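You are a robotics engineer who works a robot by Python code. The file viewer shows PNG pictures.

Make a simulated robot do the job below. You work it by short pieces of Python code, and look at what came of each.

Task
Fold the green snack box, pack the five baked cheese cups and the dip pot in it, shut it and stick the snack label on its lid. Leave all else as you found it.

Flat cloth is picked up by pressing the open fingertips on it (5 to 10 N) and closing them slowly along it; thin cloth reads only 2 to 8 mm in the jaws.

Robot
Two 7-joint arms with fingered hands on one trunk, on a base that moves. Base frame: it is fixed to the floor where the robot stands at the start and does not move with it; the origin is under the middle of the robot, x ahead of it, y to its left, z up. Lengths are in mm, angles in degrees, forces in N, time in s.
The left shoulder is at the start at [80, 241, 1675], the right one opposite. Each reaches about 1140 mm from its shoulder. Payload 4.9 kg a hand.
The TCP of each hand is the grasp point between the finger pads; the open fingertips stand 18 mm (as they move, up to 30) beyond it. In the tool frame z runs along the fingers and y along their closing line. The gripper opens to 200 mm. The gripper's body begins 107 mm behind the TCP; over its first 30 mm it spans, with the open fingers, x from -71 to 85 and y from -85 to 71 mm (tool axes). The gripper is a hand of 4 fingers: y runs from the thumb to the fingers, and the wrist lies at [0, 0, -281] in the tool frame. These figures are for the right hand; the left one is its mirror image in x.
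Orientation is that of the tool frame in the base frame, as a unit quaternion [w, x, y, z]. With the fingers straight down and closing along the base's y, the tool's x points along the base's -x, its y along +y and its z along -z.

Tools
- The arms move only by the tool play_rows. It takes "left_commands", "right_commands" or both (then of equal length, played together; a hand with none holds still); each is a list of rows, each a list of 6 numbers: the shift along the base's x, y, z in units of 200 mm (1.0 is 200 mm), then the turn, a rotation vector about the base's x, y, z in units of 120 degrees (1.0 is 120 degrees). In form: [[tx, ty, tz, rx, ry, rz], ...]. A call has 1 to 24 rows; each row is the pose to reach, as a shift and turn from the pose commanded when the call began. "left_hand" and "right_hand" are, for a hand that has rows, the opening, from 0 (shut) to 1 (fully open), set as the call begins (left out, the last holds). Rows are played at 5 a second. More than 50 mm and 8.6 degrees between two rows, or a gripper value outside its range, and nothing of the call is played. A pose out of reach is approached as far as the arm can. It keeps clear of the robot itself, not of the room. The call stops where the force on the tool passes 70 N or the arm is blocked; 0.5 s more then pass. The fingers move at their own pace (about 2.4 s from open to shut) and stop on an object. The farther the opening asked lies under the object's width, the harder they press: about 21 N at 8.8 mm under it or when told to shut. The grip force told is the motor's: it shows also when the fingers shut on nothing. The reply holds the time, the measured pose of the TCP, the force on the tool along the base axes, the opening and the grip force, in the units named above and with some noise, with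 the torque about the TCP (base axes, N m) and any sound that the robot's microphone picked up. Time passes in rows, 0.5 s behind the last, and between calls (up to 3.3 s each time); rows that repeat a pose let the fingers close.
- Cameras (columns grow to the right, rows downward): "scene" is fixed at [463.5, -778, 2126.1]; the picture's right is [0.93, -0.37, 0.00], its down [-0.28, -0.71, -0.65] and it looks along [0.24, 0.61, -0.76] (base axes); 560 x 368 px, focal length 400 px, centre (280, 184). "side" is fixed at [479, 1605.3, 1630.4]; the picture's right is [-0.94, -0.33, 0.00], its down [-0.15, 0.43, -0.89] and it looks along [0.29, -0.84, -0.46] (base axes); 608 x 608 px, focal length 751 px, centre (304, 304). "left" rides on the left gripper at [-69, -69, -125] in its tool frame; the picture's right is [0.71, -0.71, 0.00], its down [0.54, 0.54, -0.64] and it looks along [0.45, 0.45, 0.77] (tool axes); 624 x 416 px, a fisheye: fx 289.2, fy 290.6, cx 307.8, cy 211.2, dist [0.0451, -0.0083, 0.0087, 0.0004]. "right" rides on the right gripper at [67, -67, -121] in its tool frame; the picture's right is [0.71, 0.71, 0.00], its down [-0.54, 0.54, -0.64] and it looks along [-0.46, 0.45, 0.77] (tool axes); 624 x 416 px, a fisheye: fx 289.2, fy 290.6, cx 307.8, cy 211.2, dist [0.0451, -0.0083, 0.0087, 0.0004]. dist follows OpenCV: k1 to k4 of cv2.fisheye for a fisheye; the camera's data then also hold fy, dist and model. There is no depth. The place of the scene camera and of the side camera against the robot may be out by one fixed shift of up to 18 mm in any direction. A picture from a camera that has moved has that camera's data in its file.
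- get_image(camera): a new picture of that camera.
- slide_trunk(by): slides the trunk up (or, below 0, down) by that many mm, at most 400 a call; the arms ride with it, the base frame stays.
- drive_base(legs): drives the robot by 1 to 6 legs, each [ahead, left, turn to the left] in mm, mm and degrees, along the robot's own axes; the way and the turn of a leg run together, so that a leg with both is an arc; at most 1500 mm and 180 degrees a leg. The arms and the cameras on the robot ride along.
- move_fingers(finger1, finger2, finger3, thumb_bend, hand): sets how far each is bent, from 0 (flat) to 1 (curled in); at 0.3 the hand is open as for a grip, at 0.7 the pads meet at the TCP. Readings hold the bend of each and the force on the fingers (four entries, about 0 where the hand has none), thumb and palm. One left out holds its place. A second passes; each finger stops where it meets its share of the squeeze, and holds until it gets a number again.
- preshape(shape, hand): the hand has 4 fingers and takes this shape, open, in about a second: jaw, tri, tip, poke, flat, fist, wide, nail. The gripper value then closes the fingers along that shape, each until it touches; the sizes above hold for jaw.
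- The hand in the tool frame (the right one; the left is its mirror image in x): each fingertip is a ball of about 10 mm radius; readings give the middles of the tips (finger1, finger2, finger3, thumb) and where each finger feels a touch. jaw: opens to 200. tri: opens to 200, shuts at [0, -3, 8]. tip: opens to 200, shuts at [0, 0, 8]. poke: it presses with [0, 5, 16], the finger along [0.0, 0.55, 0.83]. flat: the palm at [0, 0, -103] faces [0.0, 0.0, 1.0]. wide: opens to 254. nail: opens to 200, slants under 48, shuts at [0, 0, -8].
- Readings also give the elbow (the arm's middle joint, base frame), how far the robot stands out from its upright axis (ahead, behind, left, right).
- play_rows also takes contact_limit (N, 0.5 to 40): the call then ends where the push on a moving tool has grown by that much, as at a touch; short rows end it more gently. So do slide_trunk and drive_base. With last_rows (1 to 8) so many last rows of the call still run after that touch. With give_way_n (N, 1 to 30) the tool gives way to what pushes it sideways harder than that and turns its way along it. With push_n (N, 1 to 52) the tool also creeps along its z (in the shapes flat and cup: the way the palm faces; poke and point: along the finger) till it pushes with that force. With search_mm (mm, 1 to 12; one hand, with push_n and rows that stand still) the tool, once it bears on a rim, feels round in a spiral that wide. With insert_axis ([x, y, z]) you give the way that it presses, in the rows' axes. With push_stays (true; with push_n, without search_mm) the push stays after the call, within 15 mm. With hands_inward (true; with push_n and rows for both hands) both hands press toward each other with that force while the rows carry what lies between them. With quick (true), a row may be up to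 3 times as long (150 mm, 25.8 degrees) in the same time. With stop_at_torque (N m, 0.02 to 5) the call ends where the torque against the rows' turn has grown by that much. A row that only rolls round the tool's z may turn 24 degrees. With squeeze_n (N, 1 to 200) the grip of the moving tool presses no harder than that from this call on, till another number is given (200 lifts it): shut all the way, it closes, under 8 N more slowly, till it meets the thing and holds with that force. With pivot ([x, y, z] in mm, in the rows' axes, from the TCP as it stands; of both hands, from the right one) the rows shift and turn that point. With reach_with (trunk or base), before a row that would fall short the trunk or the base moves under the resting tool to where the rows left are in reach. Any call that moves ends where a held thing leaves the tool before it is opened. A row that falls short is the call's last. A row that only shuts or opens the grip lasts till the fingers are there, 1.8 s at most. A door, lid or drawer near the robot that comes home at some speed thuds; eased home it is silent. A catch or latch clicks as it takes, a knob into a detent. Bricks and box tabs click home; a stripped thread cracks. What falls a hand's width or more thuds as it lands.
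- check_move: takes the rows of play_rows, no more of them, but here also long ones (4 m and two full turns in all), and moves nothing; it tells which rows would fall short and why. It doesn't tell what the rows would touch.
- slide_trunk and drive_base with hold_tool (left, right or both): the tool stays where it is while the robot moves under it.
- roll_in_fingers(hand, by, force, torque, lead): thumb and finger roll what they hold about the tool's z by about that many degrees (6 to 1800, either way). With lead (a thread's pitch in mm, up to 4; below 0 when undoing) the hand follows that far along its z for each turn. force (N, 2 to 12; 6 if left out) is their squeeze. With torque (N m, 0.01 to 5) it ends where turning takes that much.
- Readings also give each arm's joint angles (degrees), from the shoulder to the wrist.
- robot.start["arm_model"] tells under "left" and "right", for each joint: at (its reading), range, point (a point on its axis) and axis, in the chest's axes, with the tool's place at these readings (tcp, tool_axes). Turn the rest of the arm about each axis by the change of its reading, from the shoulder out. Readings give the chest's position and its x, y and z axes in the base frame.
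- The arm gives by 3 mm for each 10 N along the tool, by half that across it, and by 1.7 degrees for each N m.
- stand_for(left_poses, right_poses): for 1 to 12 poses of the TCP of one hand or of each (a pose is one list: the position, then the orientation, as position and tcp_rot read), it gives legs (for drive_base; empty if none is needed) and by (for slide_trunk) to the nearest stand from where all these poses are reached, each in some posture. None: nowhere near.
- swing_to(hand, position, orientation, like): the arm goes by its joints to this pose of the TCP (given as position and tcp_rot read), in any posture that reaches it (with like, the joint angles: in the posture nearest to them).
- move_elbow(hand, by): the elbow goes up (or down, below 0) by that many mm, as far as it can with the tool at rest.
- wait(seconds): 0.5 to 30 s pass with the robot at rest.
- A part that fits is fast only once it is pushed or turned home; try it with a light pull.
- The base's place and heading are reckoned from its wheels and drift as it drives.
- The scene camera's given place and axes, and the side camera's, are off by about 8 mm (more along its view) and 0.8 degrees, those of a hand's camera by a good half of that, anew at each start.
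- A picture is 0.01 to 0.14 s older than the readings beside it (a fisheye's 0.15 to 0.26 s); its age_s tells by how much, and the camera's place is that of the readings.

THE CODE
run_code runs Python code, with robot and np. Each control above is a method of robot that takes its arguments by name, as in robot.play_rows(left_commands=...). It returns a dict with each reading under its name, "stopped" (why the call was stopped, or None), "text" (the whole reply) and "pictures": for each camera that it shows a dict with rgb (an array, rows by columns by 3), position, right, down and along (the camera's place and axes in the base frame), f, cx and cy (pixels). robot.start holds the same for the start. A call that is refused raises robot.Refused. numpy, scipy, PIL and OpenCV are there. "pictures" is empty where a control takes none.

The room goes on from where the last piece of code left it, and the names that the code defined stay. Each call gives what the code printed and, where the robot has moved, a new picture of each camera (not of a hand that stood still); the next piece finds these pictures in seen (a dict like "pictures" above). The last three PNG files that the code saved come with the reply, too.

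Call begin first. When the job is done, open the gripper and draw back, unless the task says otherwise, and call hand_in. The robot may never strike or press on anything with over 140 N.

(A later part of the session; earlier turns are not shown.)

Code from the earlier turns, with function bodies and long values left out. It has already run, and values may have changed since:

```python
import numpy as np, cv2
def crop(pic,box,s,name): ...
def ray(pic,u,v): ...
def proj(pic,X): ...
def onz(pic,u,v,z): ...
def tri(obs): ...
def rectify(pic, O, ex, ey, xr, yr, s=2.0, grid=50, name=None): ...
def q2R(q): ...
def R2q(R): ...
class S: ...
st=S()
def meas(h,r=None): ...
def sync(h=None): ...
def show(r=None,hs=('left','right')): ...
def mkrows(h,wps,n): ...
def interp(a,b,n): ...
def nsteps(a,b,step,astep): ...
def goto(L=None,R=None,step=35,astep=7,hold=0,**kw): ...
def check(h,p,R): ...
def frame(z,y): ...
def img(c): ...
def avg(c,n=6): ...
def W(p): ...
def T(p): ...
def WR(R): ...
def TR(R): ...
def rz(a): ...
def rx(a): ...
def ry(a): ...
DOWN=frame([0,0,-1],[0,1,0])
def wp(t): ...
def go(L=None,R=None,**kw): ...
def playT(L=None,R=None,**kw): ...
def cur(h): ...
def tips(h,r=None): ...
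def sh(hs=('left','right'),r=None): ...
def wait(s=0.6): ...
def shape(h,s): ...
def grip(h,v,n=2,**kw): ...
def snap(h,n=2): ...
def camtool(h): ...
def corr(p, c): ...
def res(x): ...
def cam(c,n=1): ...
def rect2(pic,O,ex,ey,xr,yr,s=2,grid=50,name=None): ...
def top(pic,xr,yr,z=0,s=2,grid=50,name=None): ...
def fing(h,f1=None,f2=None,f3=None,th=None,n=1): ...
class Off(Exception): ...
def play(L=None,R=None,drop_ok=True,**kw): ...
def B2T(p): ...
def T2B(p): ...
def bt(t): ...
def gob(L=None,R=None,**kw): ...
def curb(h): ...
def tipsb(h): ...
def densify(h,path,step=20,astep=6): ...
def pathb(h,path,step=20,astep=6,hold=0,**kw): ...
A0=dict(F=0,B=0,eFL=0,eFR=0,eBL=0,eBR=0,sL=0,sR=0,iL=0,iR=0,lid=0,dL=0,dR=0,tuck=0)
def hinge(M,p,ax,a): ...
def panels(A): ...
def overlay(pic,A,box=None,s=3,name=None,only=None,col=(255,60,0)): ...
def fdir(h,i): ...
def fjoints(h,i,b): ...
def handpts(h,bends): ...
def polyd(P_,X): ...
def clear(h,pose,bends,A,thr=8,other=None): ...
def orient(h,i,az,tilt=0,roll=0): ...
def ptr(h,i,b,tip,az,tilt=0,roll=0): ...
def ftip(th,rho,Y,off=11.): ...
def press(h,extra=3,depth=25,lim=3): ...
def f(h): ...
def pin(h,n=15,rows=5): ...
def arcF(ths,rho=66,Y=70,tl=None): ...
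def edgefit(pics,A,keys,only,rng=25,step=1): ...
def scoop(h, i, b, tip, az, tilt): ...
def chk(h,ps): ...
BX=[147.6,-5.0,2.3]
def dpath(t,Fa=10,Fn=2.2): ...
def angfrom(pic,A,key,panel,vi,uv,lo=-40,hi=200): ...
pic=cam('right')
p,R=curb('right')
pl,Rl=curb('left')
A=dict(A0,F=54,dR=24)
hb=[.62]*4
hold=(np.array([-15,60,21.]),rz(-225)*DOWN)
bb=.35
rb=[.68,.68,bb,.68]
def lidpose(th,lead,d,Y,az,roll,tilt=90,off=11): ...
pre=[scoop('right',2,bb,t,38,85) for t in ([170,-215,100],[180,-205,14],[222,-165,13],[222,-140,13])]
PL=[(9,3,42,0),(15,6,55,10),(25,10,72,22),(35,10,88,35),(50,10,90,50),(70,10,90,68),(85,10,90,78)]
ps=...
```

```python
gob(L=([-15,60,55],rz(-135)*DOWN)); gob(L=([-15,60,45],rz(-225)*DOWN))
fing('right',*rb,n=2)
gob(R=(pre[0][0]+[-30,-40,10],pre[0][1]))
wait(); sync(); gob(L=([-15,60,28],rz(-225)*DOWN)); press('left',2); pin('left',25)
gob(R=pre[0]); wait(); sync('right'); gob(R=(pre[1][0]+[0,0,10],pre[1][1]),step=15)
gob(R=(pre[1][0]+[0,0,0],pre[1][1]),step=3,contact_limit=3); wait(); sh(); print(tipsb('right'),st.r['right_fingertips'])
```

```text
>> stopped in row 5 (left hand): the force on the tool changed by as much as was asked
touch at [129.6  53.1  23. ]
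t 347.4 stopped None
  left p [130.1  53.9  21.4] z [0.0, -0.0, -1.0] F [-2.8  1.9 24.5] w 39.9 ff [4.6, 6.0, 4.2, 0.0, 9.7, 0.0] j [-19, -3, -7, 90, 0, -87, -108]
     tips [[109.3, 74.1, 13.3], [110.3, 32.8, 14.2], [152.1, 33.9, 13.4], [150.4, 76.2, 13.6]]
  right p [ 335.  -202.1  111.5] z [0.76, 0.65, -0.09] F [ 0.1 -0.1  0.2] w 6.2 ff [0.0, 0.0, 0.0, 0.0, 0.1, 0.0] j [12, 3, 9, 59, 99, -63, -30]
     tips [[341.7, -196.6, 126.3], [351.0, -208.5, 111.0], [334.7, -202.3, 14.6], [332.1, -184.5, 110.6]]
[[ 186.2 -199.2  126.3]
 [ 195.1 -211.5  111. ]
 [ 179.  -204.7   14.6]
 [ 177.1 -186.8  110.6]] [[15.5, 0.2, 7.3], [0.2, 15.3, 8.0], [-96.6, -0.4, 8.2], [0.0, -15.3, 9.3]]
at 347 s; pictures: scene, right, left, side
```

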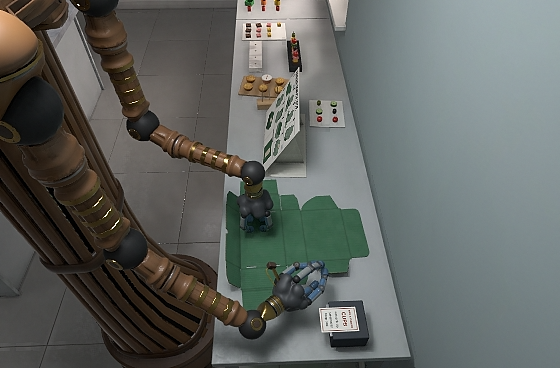

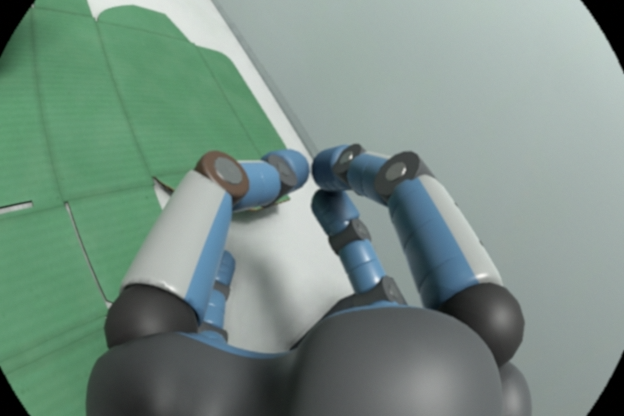

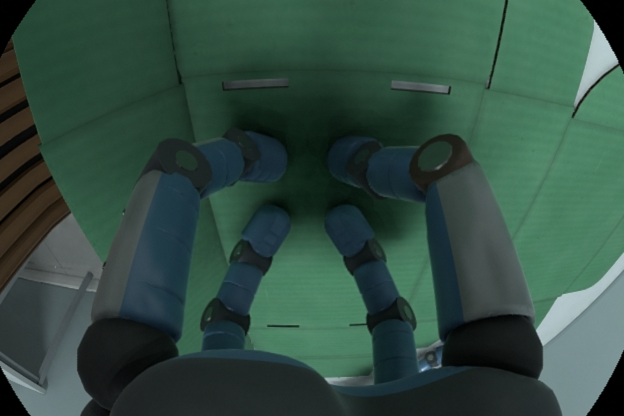

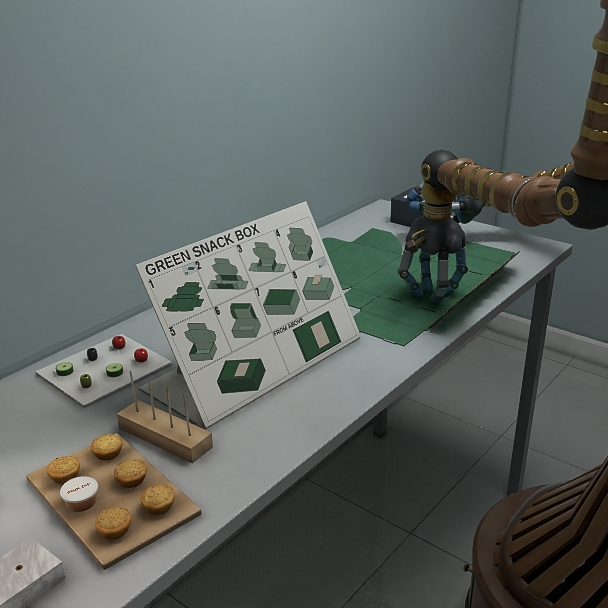

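```python
def rep(h,i=2): print('  tip',tipsb(h)[i],'F',f(h),'ff',st.r[h+'_finger forces'],'oth',f('left' if h=='right' else 'right'))
pathb('right',[scoop('right',2,bb,[205,-195,13],38,85),scoop('right',2,bb,[228,-172,13],38,85)],step=8,hold=1); rep('right')
pathb('right',[scoop('right',2,bb,[226,-150,14],38,85)],step=6,hold=1); rep('right')
pathb('right',[scoop('right',2,bb,[222,-130,16],40,86)],step=6,hold=1); rep('right')
for th,lead,az,roll in [(10,4,44,2)]+PL[1:4]:
    pathb('right',[lidpose(th,lead,132,-108,az,roll,88)],step=8,astep=4,hold=1); rep('right')
overlay(cam('side'),dict(A,B=33,lid=10),(300,150,560,360),5,'a.png'); overlay(cam('scene'),dict(A,B=33,lid=10),(190,150,400,345),5,'b.png')
```

```text
tip [ 227.3 -171.6   14.6] F [-0.  -0.3 -0.2] ff [0.0, 0.0, 0.0, 0.0, 0.0, 0.1] oth [-2.   0.6 24.8]
  tip [ 226.  -149.9   13.4] F [-1.  -1.5 -1.1] ff [0.0, 0.1, 1.4, 0.0, 0.0, 0.0] oth [-2.9  2.6 23.1]
  tip [ 225.9 -136.5   12.7] F [ 0.6  0.2 -0.1] ff [0.0, 0.1, 1.8, 0.1, 0.0, 0.0] oth [-2.5  1.  24.8]
  tip [ 215.7 -110.4   16.9] F [ 3.1 -3.1  0.2] ff [0.0, 0.0, 6.1, 0.1, 0.1, 0.0] oth [-2.8  1.6 25.7]
  tip [ 208.2 -104.7   30.9] F [ 1.7 -1.6 -1.5] ff [0.1, 0.0, 2.9, 0.0, 0.0, 0.0] oth [-1.9  2.  25.4]
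  tip [ 208.2 -107.9   57. ] F [ 2.1  2.3 -1.7] ff [0.1, 0.0, 2.3, 0.1, 0.1, 0.0] oth [-2.   0.4 25.4]
  tip [ 193.1 -108.7   70.7] F [ 2.  -1.3 -2.4] ff [0.0, 0.0, 2.8, 0.0, 0.0, 0.0] oth [-1.5  1.9 24.1]
at 360 s; pictures: scene, right, side, a.png, b.png
```

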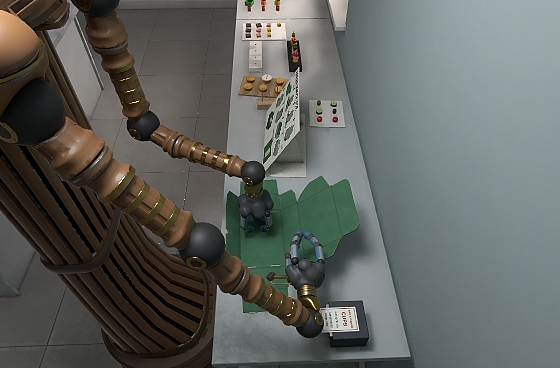

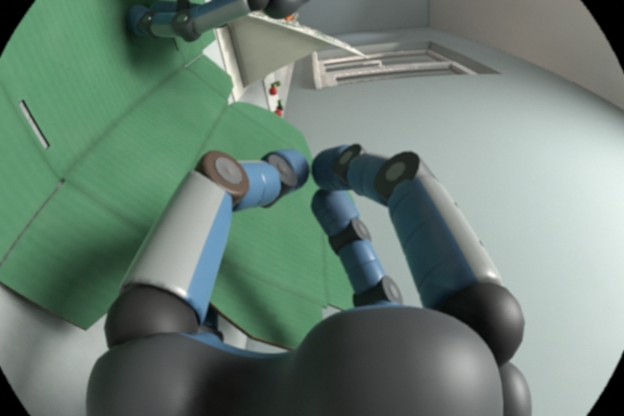

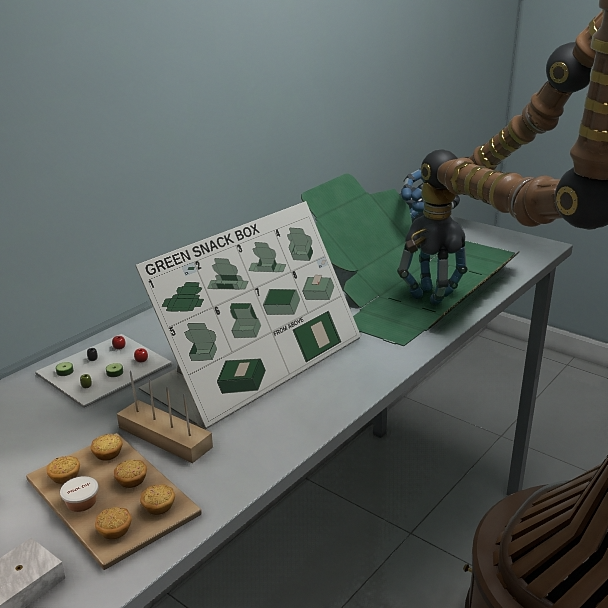

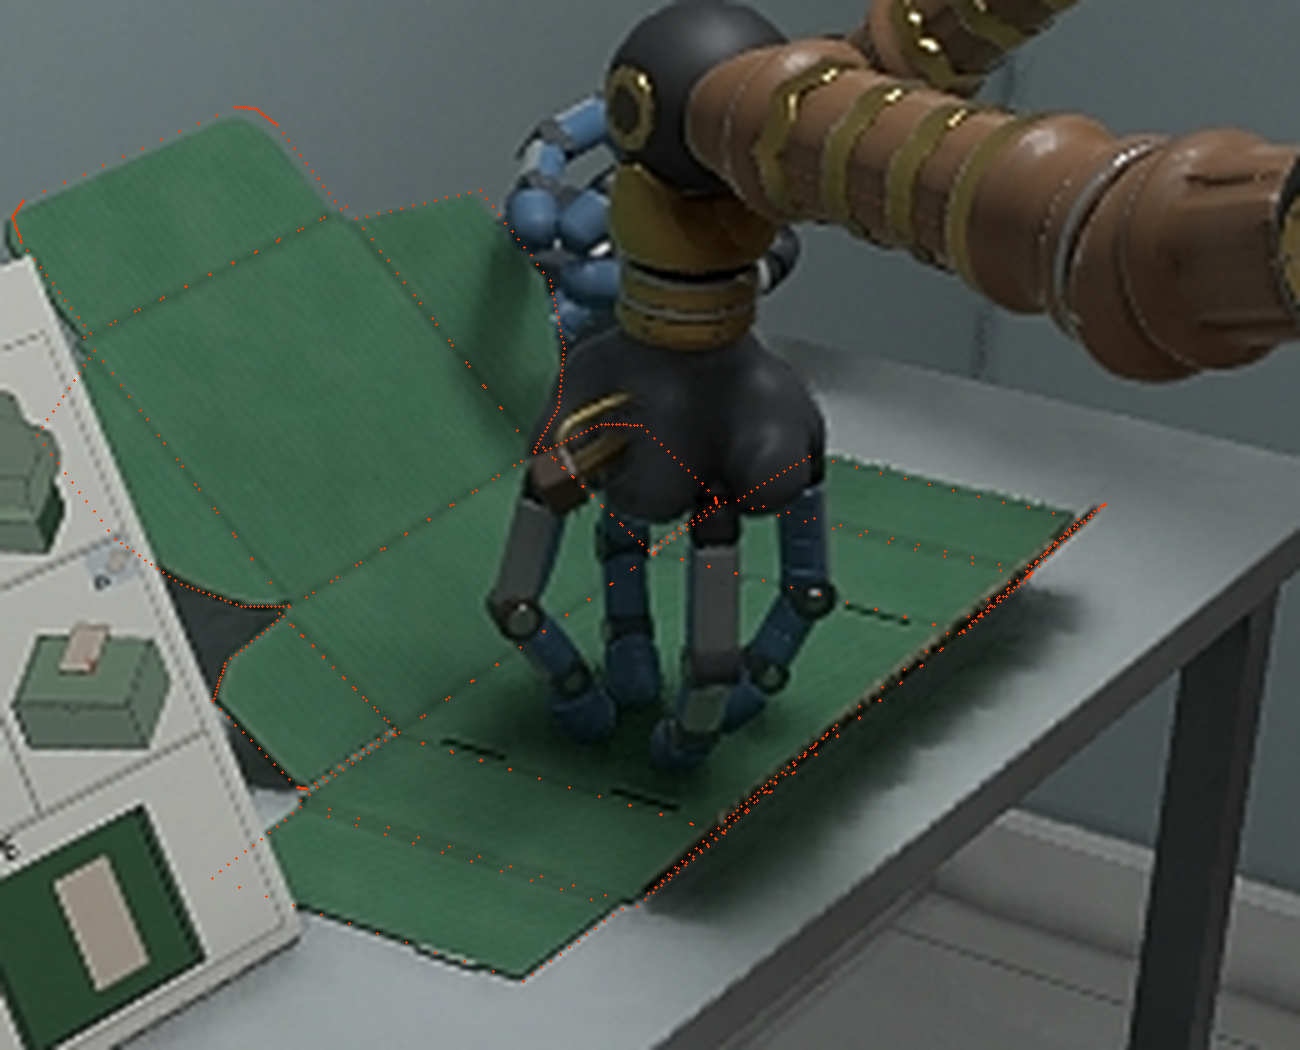

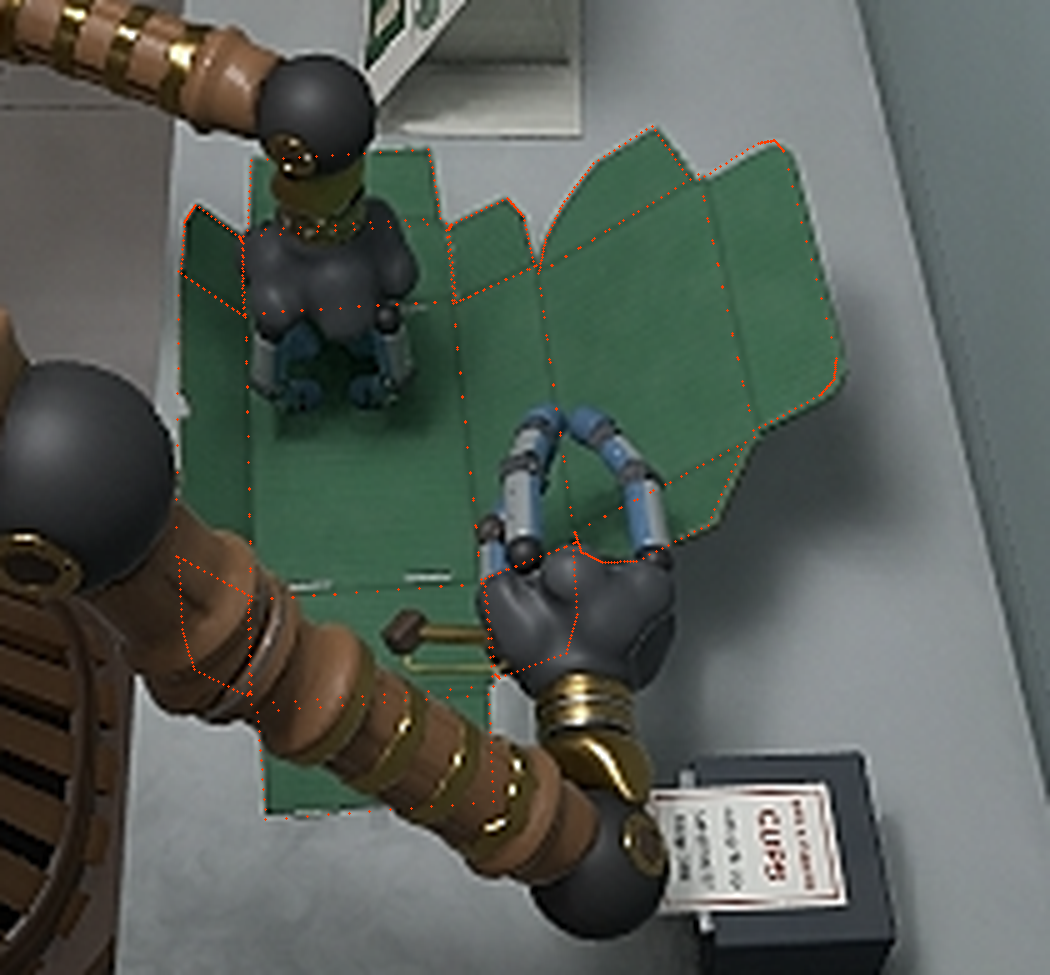

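```python
for th,lead,az,roll in PL[4:]:
    pathb('right',[lidpose(th,lead,132,-108,az,roll,88)],step=10,astep=4,hold=1); rep('right')
overlay(cam('side'),dict(A,B=83,lid=10),(300,100,560,360),4,'a.png')
pathb('right',[lidpose(t,0,132,-108,90,t,88) for t in (75,62,48)],step=10,astep=4,hold=1); rep('right'); wait(1)
overlay(cam('side'),dict(A,B=55,lid=-2),(300,100,560,360),4,'b.png'); overlay(cam('scene'),dict(A,B=55,lid=-2),(190,130,400,345),5,'c.png')
```

```text
tip [ 170.3 -108.1  106.7] F [ 0.8 -0.3 -2.2] ff [0.0, 0.0, 2.4, 0.1, 0.0, 0.1] oth [-2.5  1.3 24.5]
  tip [ 133.5 -108.9  119.7] F [ 1.7  1.3 -0.7] ff [0.1, 0.0, 1.6, 0.0, 0.0, 0.0] oth [-1.4 -0.4 27. ]
  tip [ 100.3 -110.5  135. ] F [1.  0.5 0.1] ff [0.1, 0.0, 1.6, 0.0, 0.0, 0.1] oth [-1.6  0.7 24.1]
  tip [ 177.5 -106.    92.6] F [ 1.1 -0.1  0.4] ff [0.0, 0.0, 0.1, 0.1, 0.0, 0.0] oth [ 0.2 -0.2 24.1]
at 370 s; pictures: scene, right, side, a.png, b.png, c.png
```

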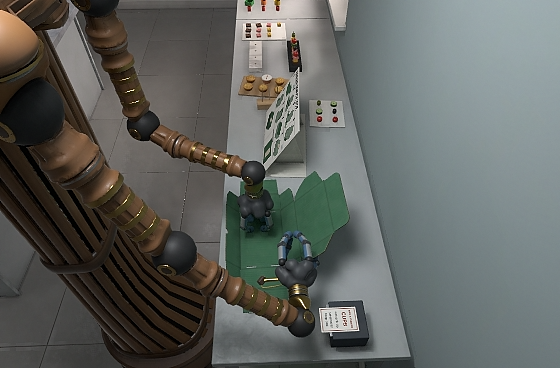

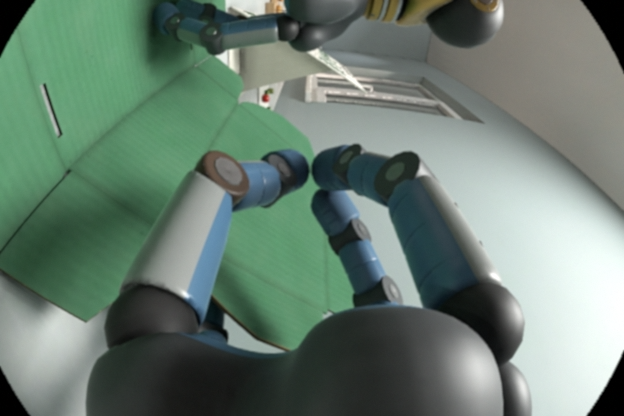

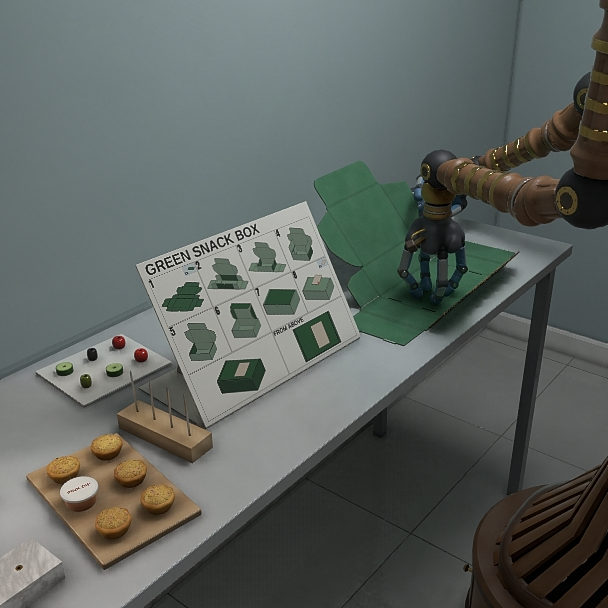

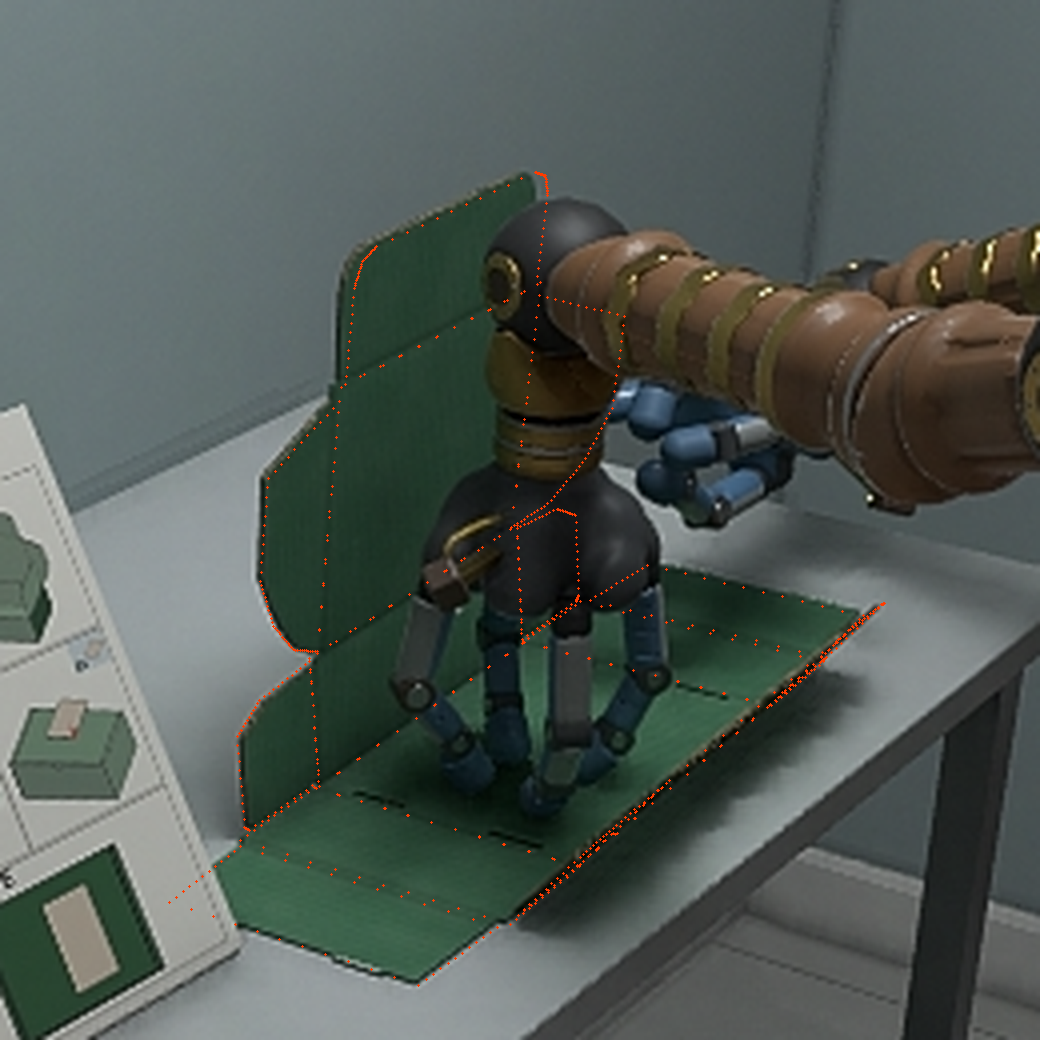

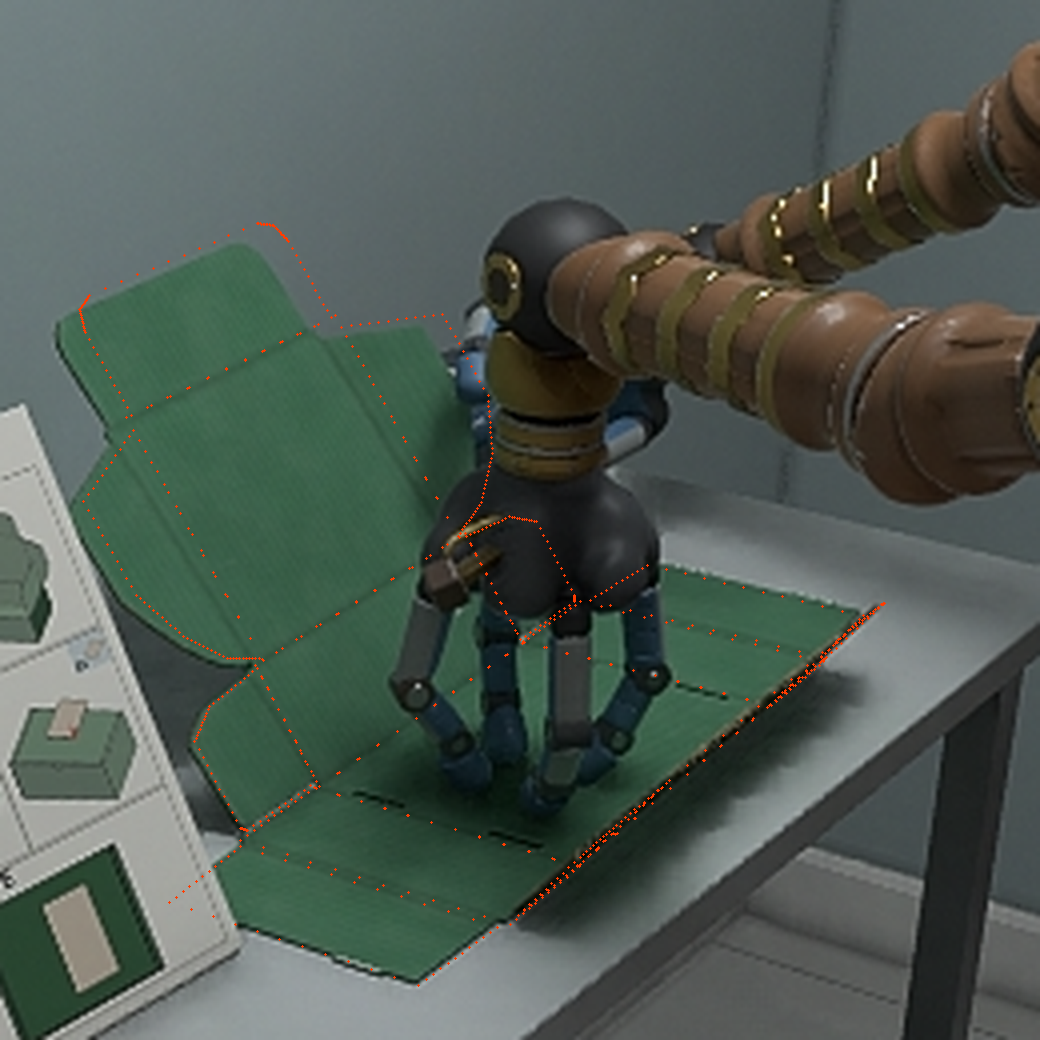

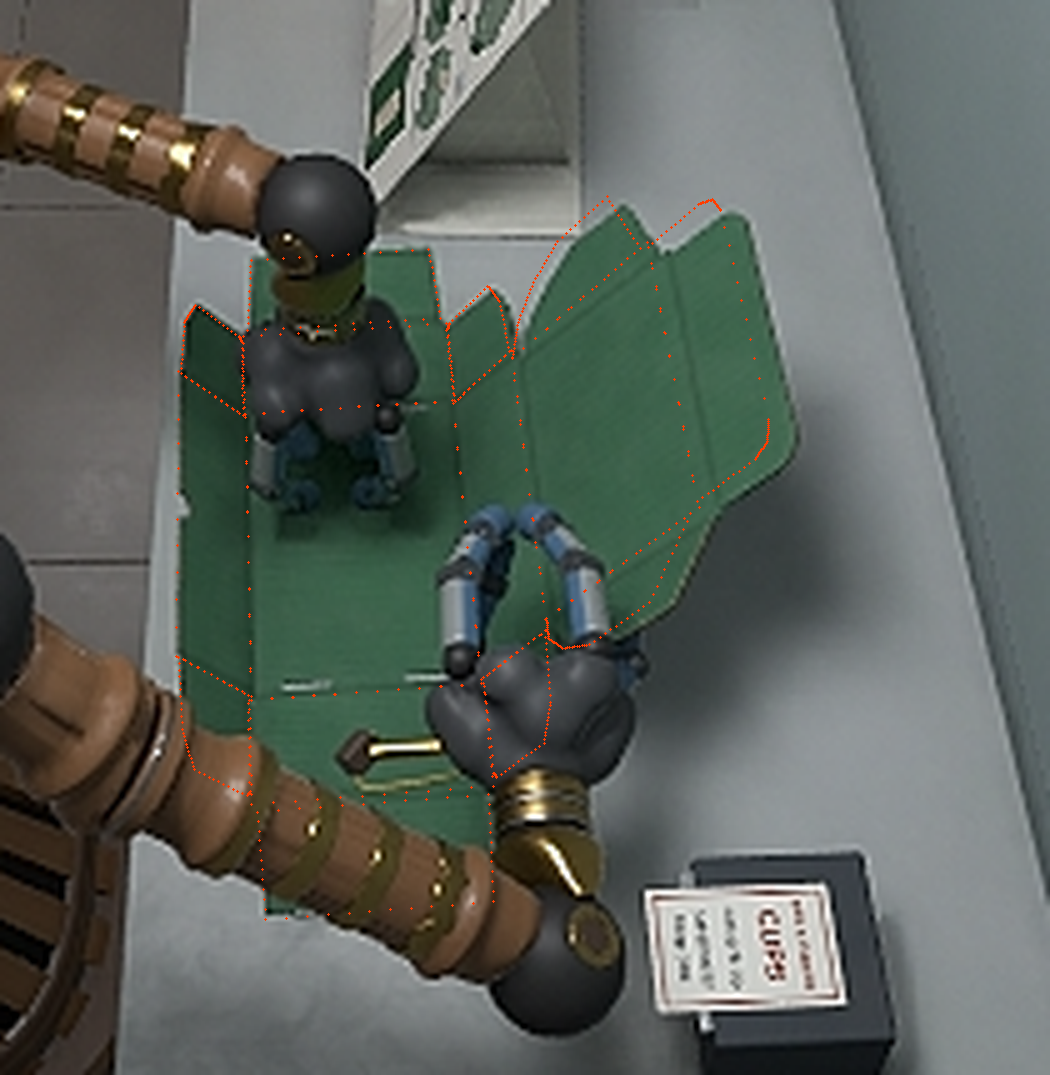

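```python
from scipy.ndimage import gaussian_filter, map_coordinates
def grads(pic,sig=0.9):
    im=np.log(pic['rgb'].astype(float)+25); return [np.stack([gaussian_filter(im[...,c],sig,order=o) for c in range(3)],-1) for o in ((0,1),(1,0))]
def escore(pics,G,A,only,edges=None):
    Pn=panels(A); Q=[];D=[]
    for n in only:
        P_=Pn[n]
        for i in range(len(P_)):
            a,b=P_[i],P_[(i+1)%len(P_)]; m=max(2,int(np.linalg.norm(b-a)/4)); t=(np.arange(m)+.5)/m
            Q.append(a+t[:,None]*(b-a)); D.append(np.tile((b-a)/np.linalg.norm(b-a),(m,1)))
    Q=np.vstack(Q);D=np.vstack(D); W1=W(B2T(Q)); W2=W(B2T(Q+D)); s=0
    for pic,(gx,gy) in zip(pics,G):
        uv=proj(pic,W1); d=proj(pic,W2)-uv; d/=np.linalg.norm(d,axis=1)[:,None]+1e-9; co=[uv[:,1]-.5,uv[:,0]-.5]
        g=np.stack([-map_coordinates(gx[...,c],co,order=1)*d[:,1]+map_coordinates(gy[...,c],co,order=1)*d[:,0] for c in range(3)],1)
        s+=np.tanh(np.linalg.norm(g,axis=1)/0.2).sum()
    return s/len(Q)
DEP=dict(F=['F','eFL','eFR'],B=['B','eBL','eBR'],lid=['lid','dL','dR','tuck'],sL=['sL'],sR=['sR'],iL=['iL'],iR=['iR'])
def fit(pics,A,keys,rng=12,step=0.5,it=1):
    G=[grads(p) for p in pics]; A=dict(A)
    for _ in range(it):
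        for k in keys:
            ts=A[k]+np.arange(-rng,rng+.01,step); sc_=[escore(pics,G,dict(A,**{k:t}),DEP.get(k,[k])) for t in ts]; A[k]=float(ts[int(np.argmax(sc_))])
    print({k:A[k] for k in keys}); return A
def fitpose(pics,A,only,rng=8,rounds=2):
    G=[grads(p,1.3) for p in pics]
    for rd in range(rounds):
        best=(-1,None); b0=list(BX); sp=[rng/(4**rd)*np.linspace(-1,1,9)]*2+[rng/2.5/(4**rd)*np.linspace(-1,1,7)]
        for dx in sp[0]:
            for dy in sp[1]:
                for da in sp[2]:
                    BX[:]=[b0[0]+dx,b0[1]+dy,b0[2]+da]; s=escore(pics,G,A,only)
                    if s>best[0]: best=(s,list(BX))
        BX[:]=best[1]; G=[grads(p) for p in pics]
    print('BX',np.round(BX,1))
pics=[cam(c) for c in ('side','scene','right')]
A=fit(pics,dict(A,B=53,lid=-2),['F','B','lid','dR','dL','tuck'],it=2)
hb=[.67]*4
for xt,tl in [(-20,35),(-30,32)]:
  hold=(np.array([xt+8,65,24.]),ry(-tl)*rz(-225)*DOWN)
  print('hold',chk('left',hold))
  for th,lead,az,roll in [(85,8,90,75),(100,8,90,78),(118,8,90,80)]:
    ps=lidpose(th,lead,132,-108,az,roll,88); Aa=dict(A,B=th,lid=lead,tuck=1)
    print(th,B2T(ps[0]),clear('right',ps,rb,Aa,thr=15,other=('left',hold,hb)),'|',clear('left',hold,hb,Aa,thr=12),chk('right',ps))
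```

```text
{'F': 54.0, 'B': 46.5, 'lid': 3.5, 'dR': 25.5, 'dL': 3.5, 'tuck': -3.0}
hold every row is in reach
85 [ 154.7 -117.4  158.3] f3.2-lid:-0 f3.2-dR:0 | f1.2-base:-2 f2.2-base:-2 f1.2-table:-0 f2.2-table:-0 every row is in reach
100 [ 118.8 -118.8  152.7] f3.2-lid:-0 f3.2-dR:0 | f1.2-base:-2 f2.2-base:-2 f1.2-table:-0 f2.2-table:-0 every row is in reach
118 [  78.5 -120.5  136.8] f3.2-lid:-0 f2.1-dR:9 f3.2-dR:0 | f1.2-base:-2 f2.2-base:-2 body-lid:2 f1.2-table:-0 f2.2-table:-0 every row is in reach
hold every row is in reach
85 [ 154.7 -117.4  158.3] f3.2-lid:-0 f3.2-dR:0 | f1.2-base:-1 f2.2-base:-1 f3.2-base:12 f4.2-base:12 f1.2-table:0 f2.2-table:0 every row is in reach
100 [ 118.8 -118.8  152.7] f3.2-lid:-0 f3.2-dR:0 | f1.2-base:-1 f2.2-base:-1 f3.2-base:12 f4.2-base:12 f1.2-table:0 f2.2-table:0 every row is in reach
118 [  78.5 -120.5  136.8] f3.2-lid:-0 f2.1-dR:9 f3.2-dR:0 | f1.2-base:-1 f2.2-base:-1 f3.2-base:12 f4.2-base:12 body-lid:3 f1.2-table:0 f2.2-table:0 every row is in reach
at 370 s; pictures: scene, side
```

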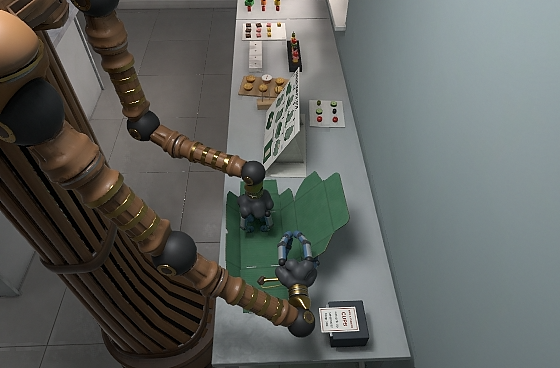

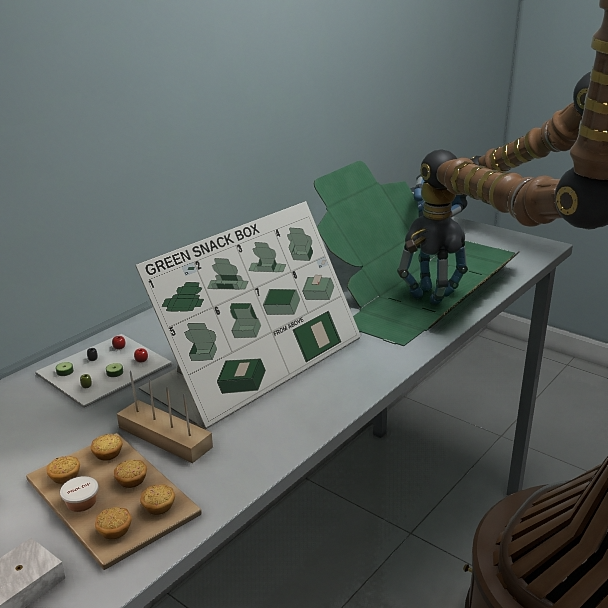

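```python
overlay(pics[0],A,(300,100,560,360),4,'c.png')
sync('left'); pl,Rl=curb('left'); gob(L=(pl+[0,0,25],Rl)); grip('left',0.08,3)
hold=(np.array([-22,60,24.]),ry(-35)*rz(-225)*DOWN)
gob(L=(hold[0]+[0,0,22],hold[1])); wait(); sync('left'); gob(L=(hold[0]+[0,0,8],hold[1])); press('left',2)
r=play(L=[st.cmd['left']]*5,push_n=14,push_stays=True,insert_axis=[0,0,-1]); sh(['left']); print(tipsb('left'))
```

```text
>> stopped in row 5 (left hand): the force on the tool changed by as much as was asked
touch at [123.4  55.1  27.4]
t 379.9 stopped None
  left p [123.2  55.   25.1] z [0.58, 0.02, -0.82] F [-2.4  0.8 11.5] w 16.0 ff [8.6, 6.5, 0.0, 0.0, 0.1, 0.0] j [-22, -20, -12, 97, -30, -51, -87]
     tips [[118.1, 67.4, 13.4], [118.6, 42.6, 13.7], [139.1, 42.0, 25.1], [137.7, 68.8, 26.0]]
[[-26.6  73.6  13.4]
 [-27.   48.7  13.7]
 [ -6.6  47.3  25.1]
 [ -6.9  74.1  26. ]]
at 380 s; pictures: scene, left, side, c.png
```

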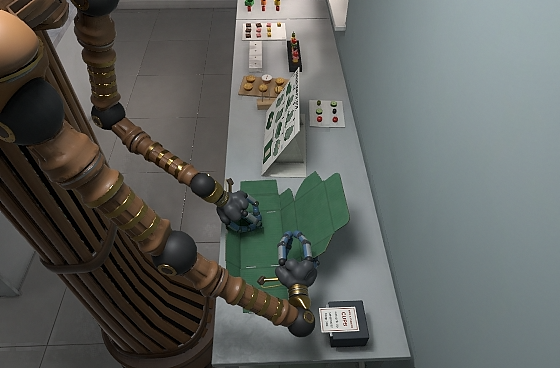

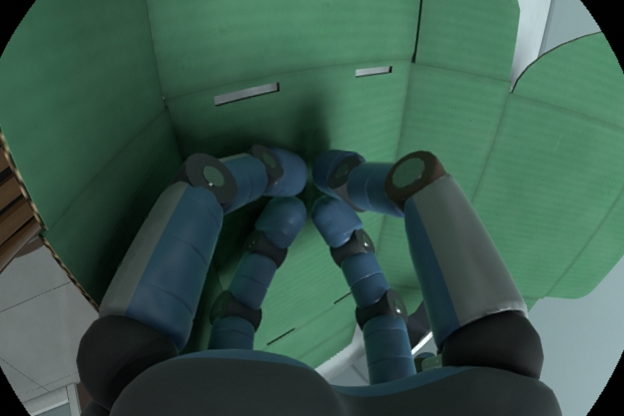

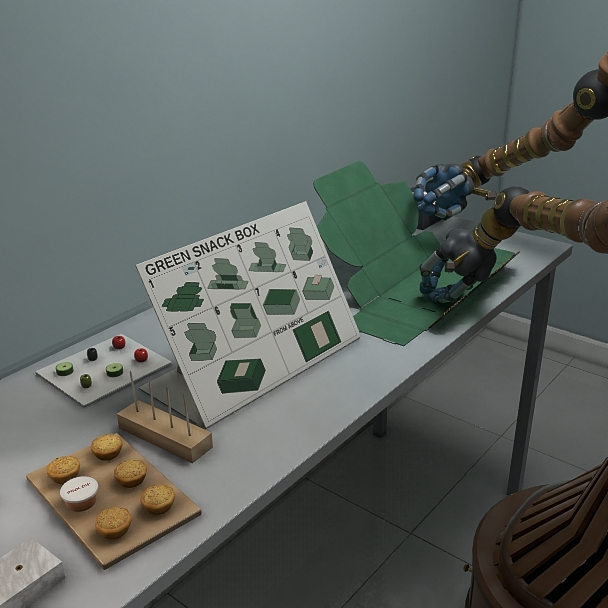

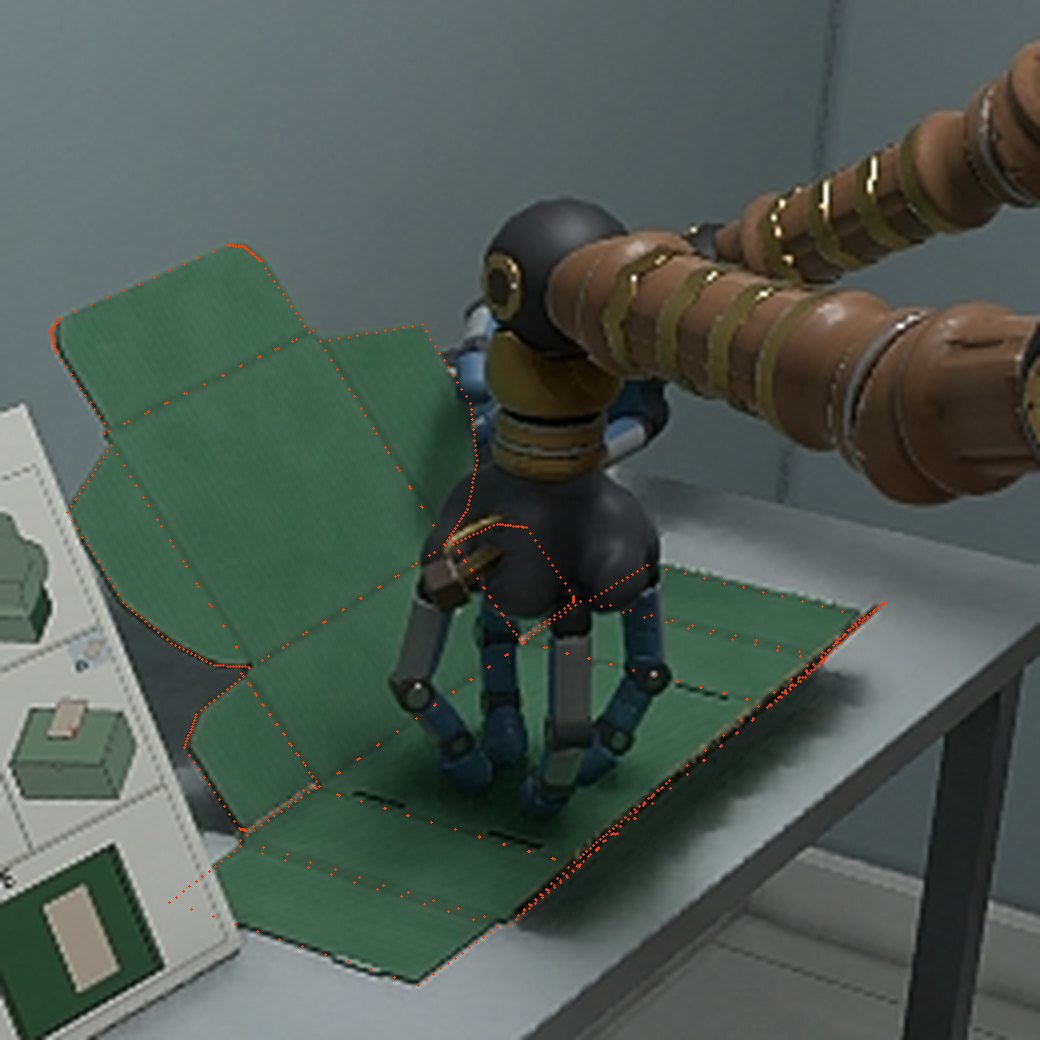

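```python
def pin(h,n=15,rows=5): return play(**{h[0].upper():[st.cmd[h]]*rows},push_n=n,push_stays=True,insert_axis=[0,0,-1])
pin('left',20)
pathb('right',[lidpose(th,ld,132,-108,90,ro,88) for th,ld,ro in [(62,4,62),(75,6,70),(88,8,75),(100,8,78)]],step=10,astep=4,hold=1); rep('right')
pathb('right',[lidpose(th,ld,132,-108,90,ro,88) for th,ld,ro in [(109,8,79),(117,8,80)]],step=8,astep=4,hold=2); rep('right'); print(st.r['left_finger forces'])
pics=[cam(c) for c in ('side','scene')]; A1=fit(pics,dict(A,B=116,lid=8,tuck=0,dL=0),['B','lid'],it=2,rng=8)
overlay(pics[0],A1,(330,100,590,360),4,'a.png')
pathb('right',[lidpose(th,0,132,-108,90,ro,88) for th,ro in [(108,79),(95,77),(80,75),(72,70)]],step=10,astep=4,hold=1); wait(1.5); rep('right')
pics=[cam(c) for c in ('side','scene','left')]; A=fit(pics,dict(A,B=86,lid=0,tuck=0,dL=0),['B','lid','F'],it=2,rng=10)
overlay(pics[0],A,(300,100,560,360),4,'b.png'); overlay(pics[1],A,(190,130,400,345),5,'c.png')
```

```text
tip [  57.6 -106.3  132.8] F [ 0.6 -1.4  1. ] ff [0.1, 0.0, 1.7, 0.0, 0.0, 0.0] oth [-1.1  3.1 20.5]
  tip [  26.1 -108.6  119.5] F [1.  0.3 0.9] ff [0.1, 0.1, 1.6, 0.1, 0.0, 0.0] oth [-0.7  2.2 20.9]
[10.6, 9.9, 0.1, 0.1, 0.1, 0.1]
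{'B': 117.0, 'lid': 6.5}
  tip [ 133.4 -107.5  124.3] F [ 0.1 -0.  -0. ] ff [0.1, 0.1, 0.0, 0.0, 0.0, 0.0] oth [-0.5 -0.7 20.1]
{'B': 79.5, 'lid': -2.5, 'F': 56.0}
at 392 s; pictures: scene, right, side, a.png, b.png, c.png
```

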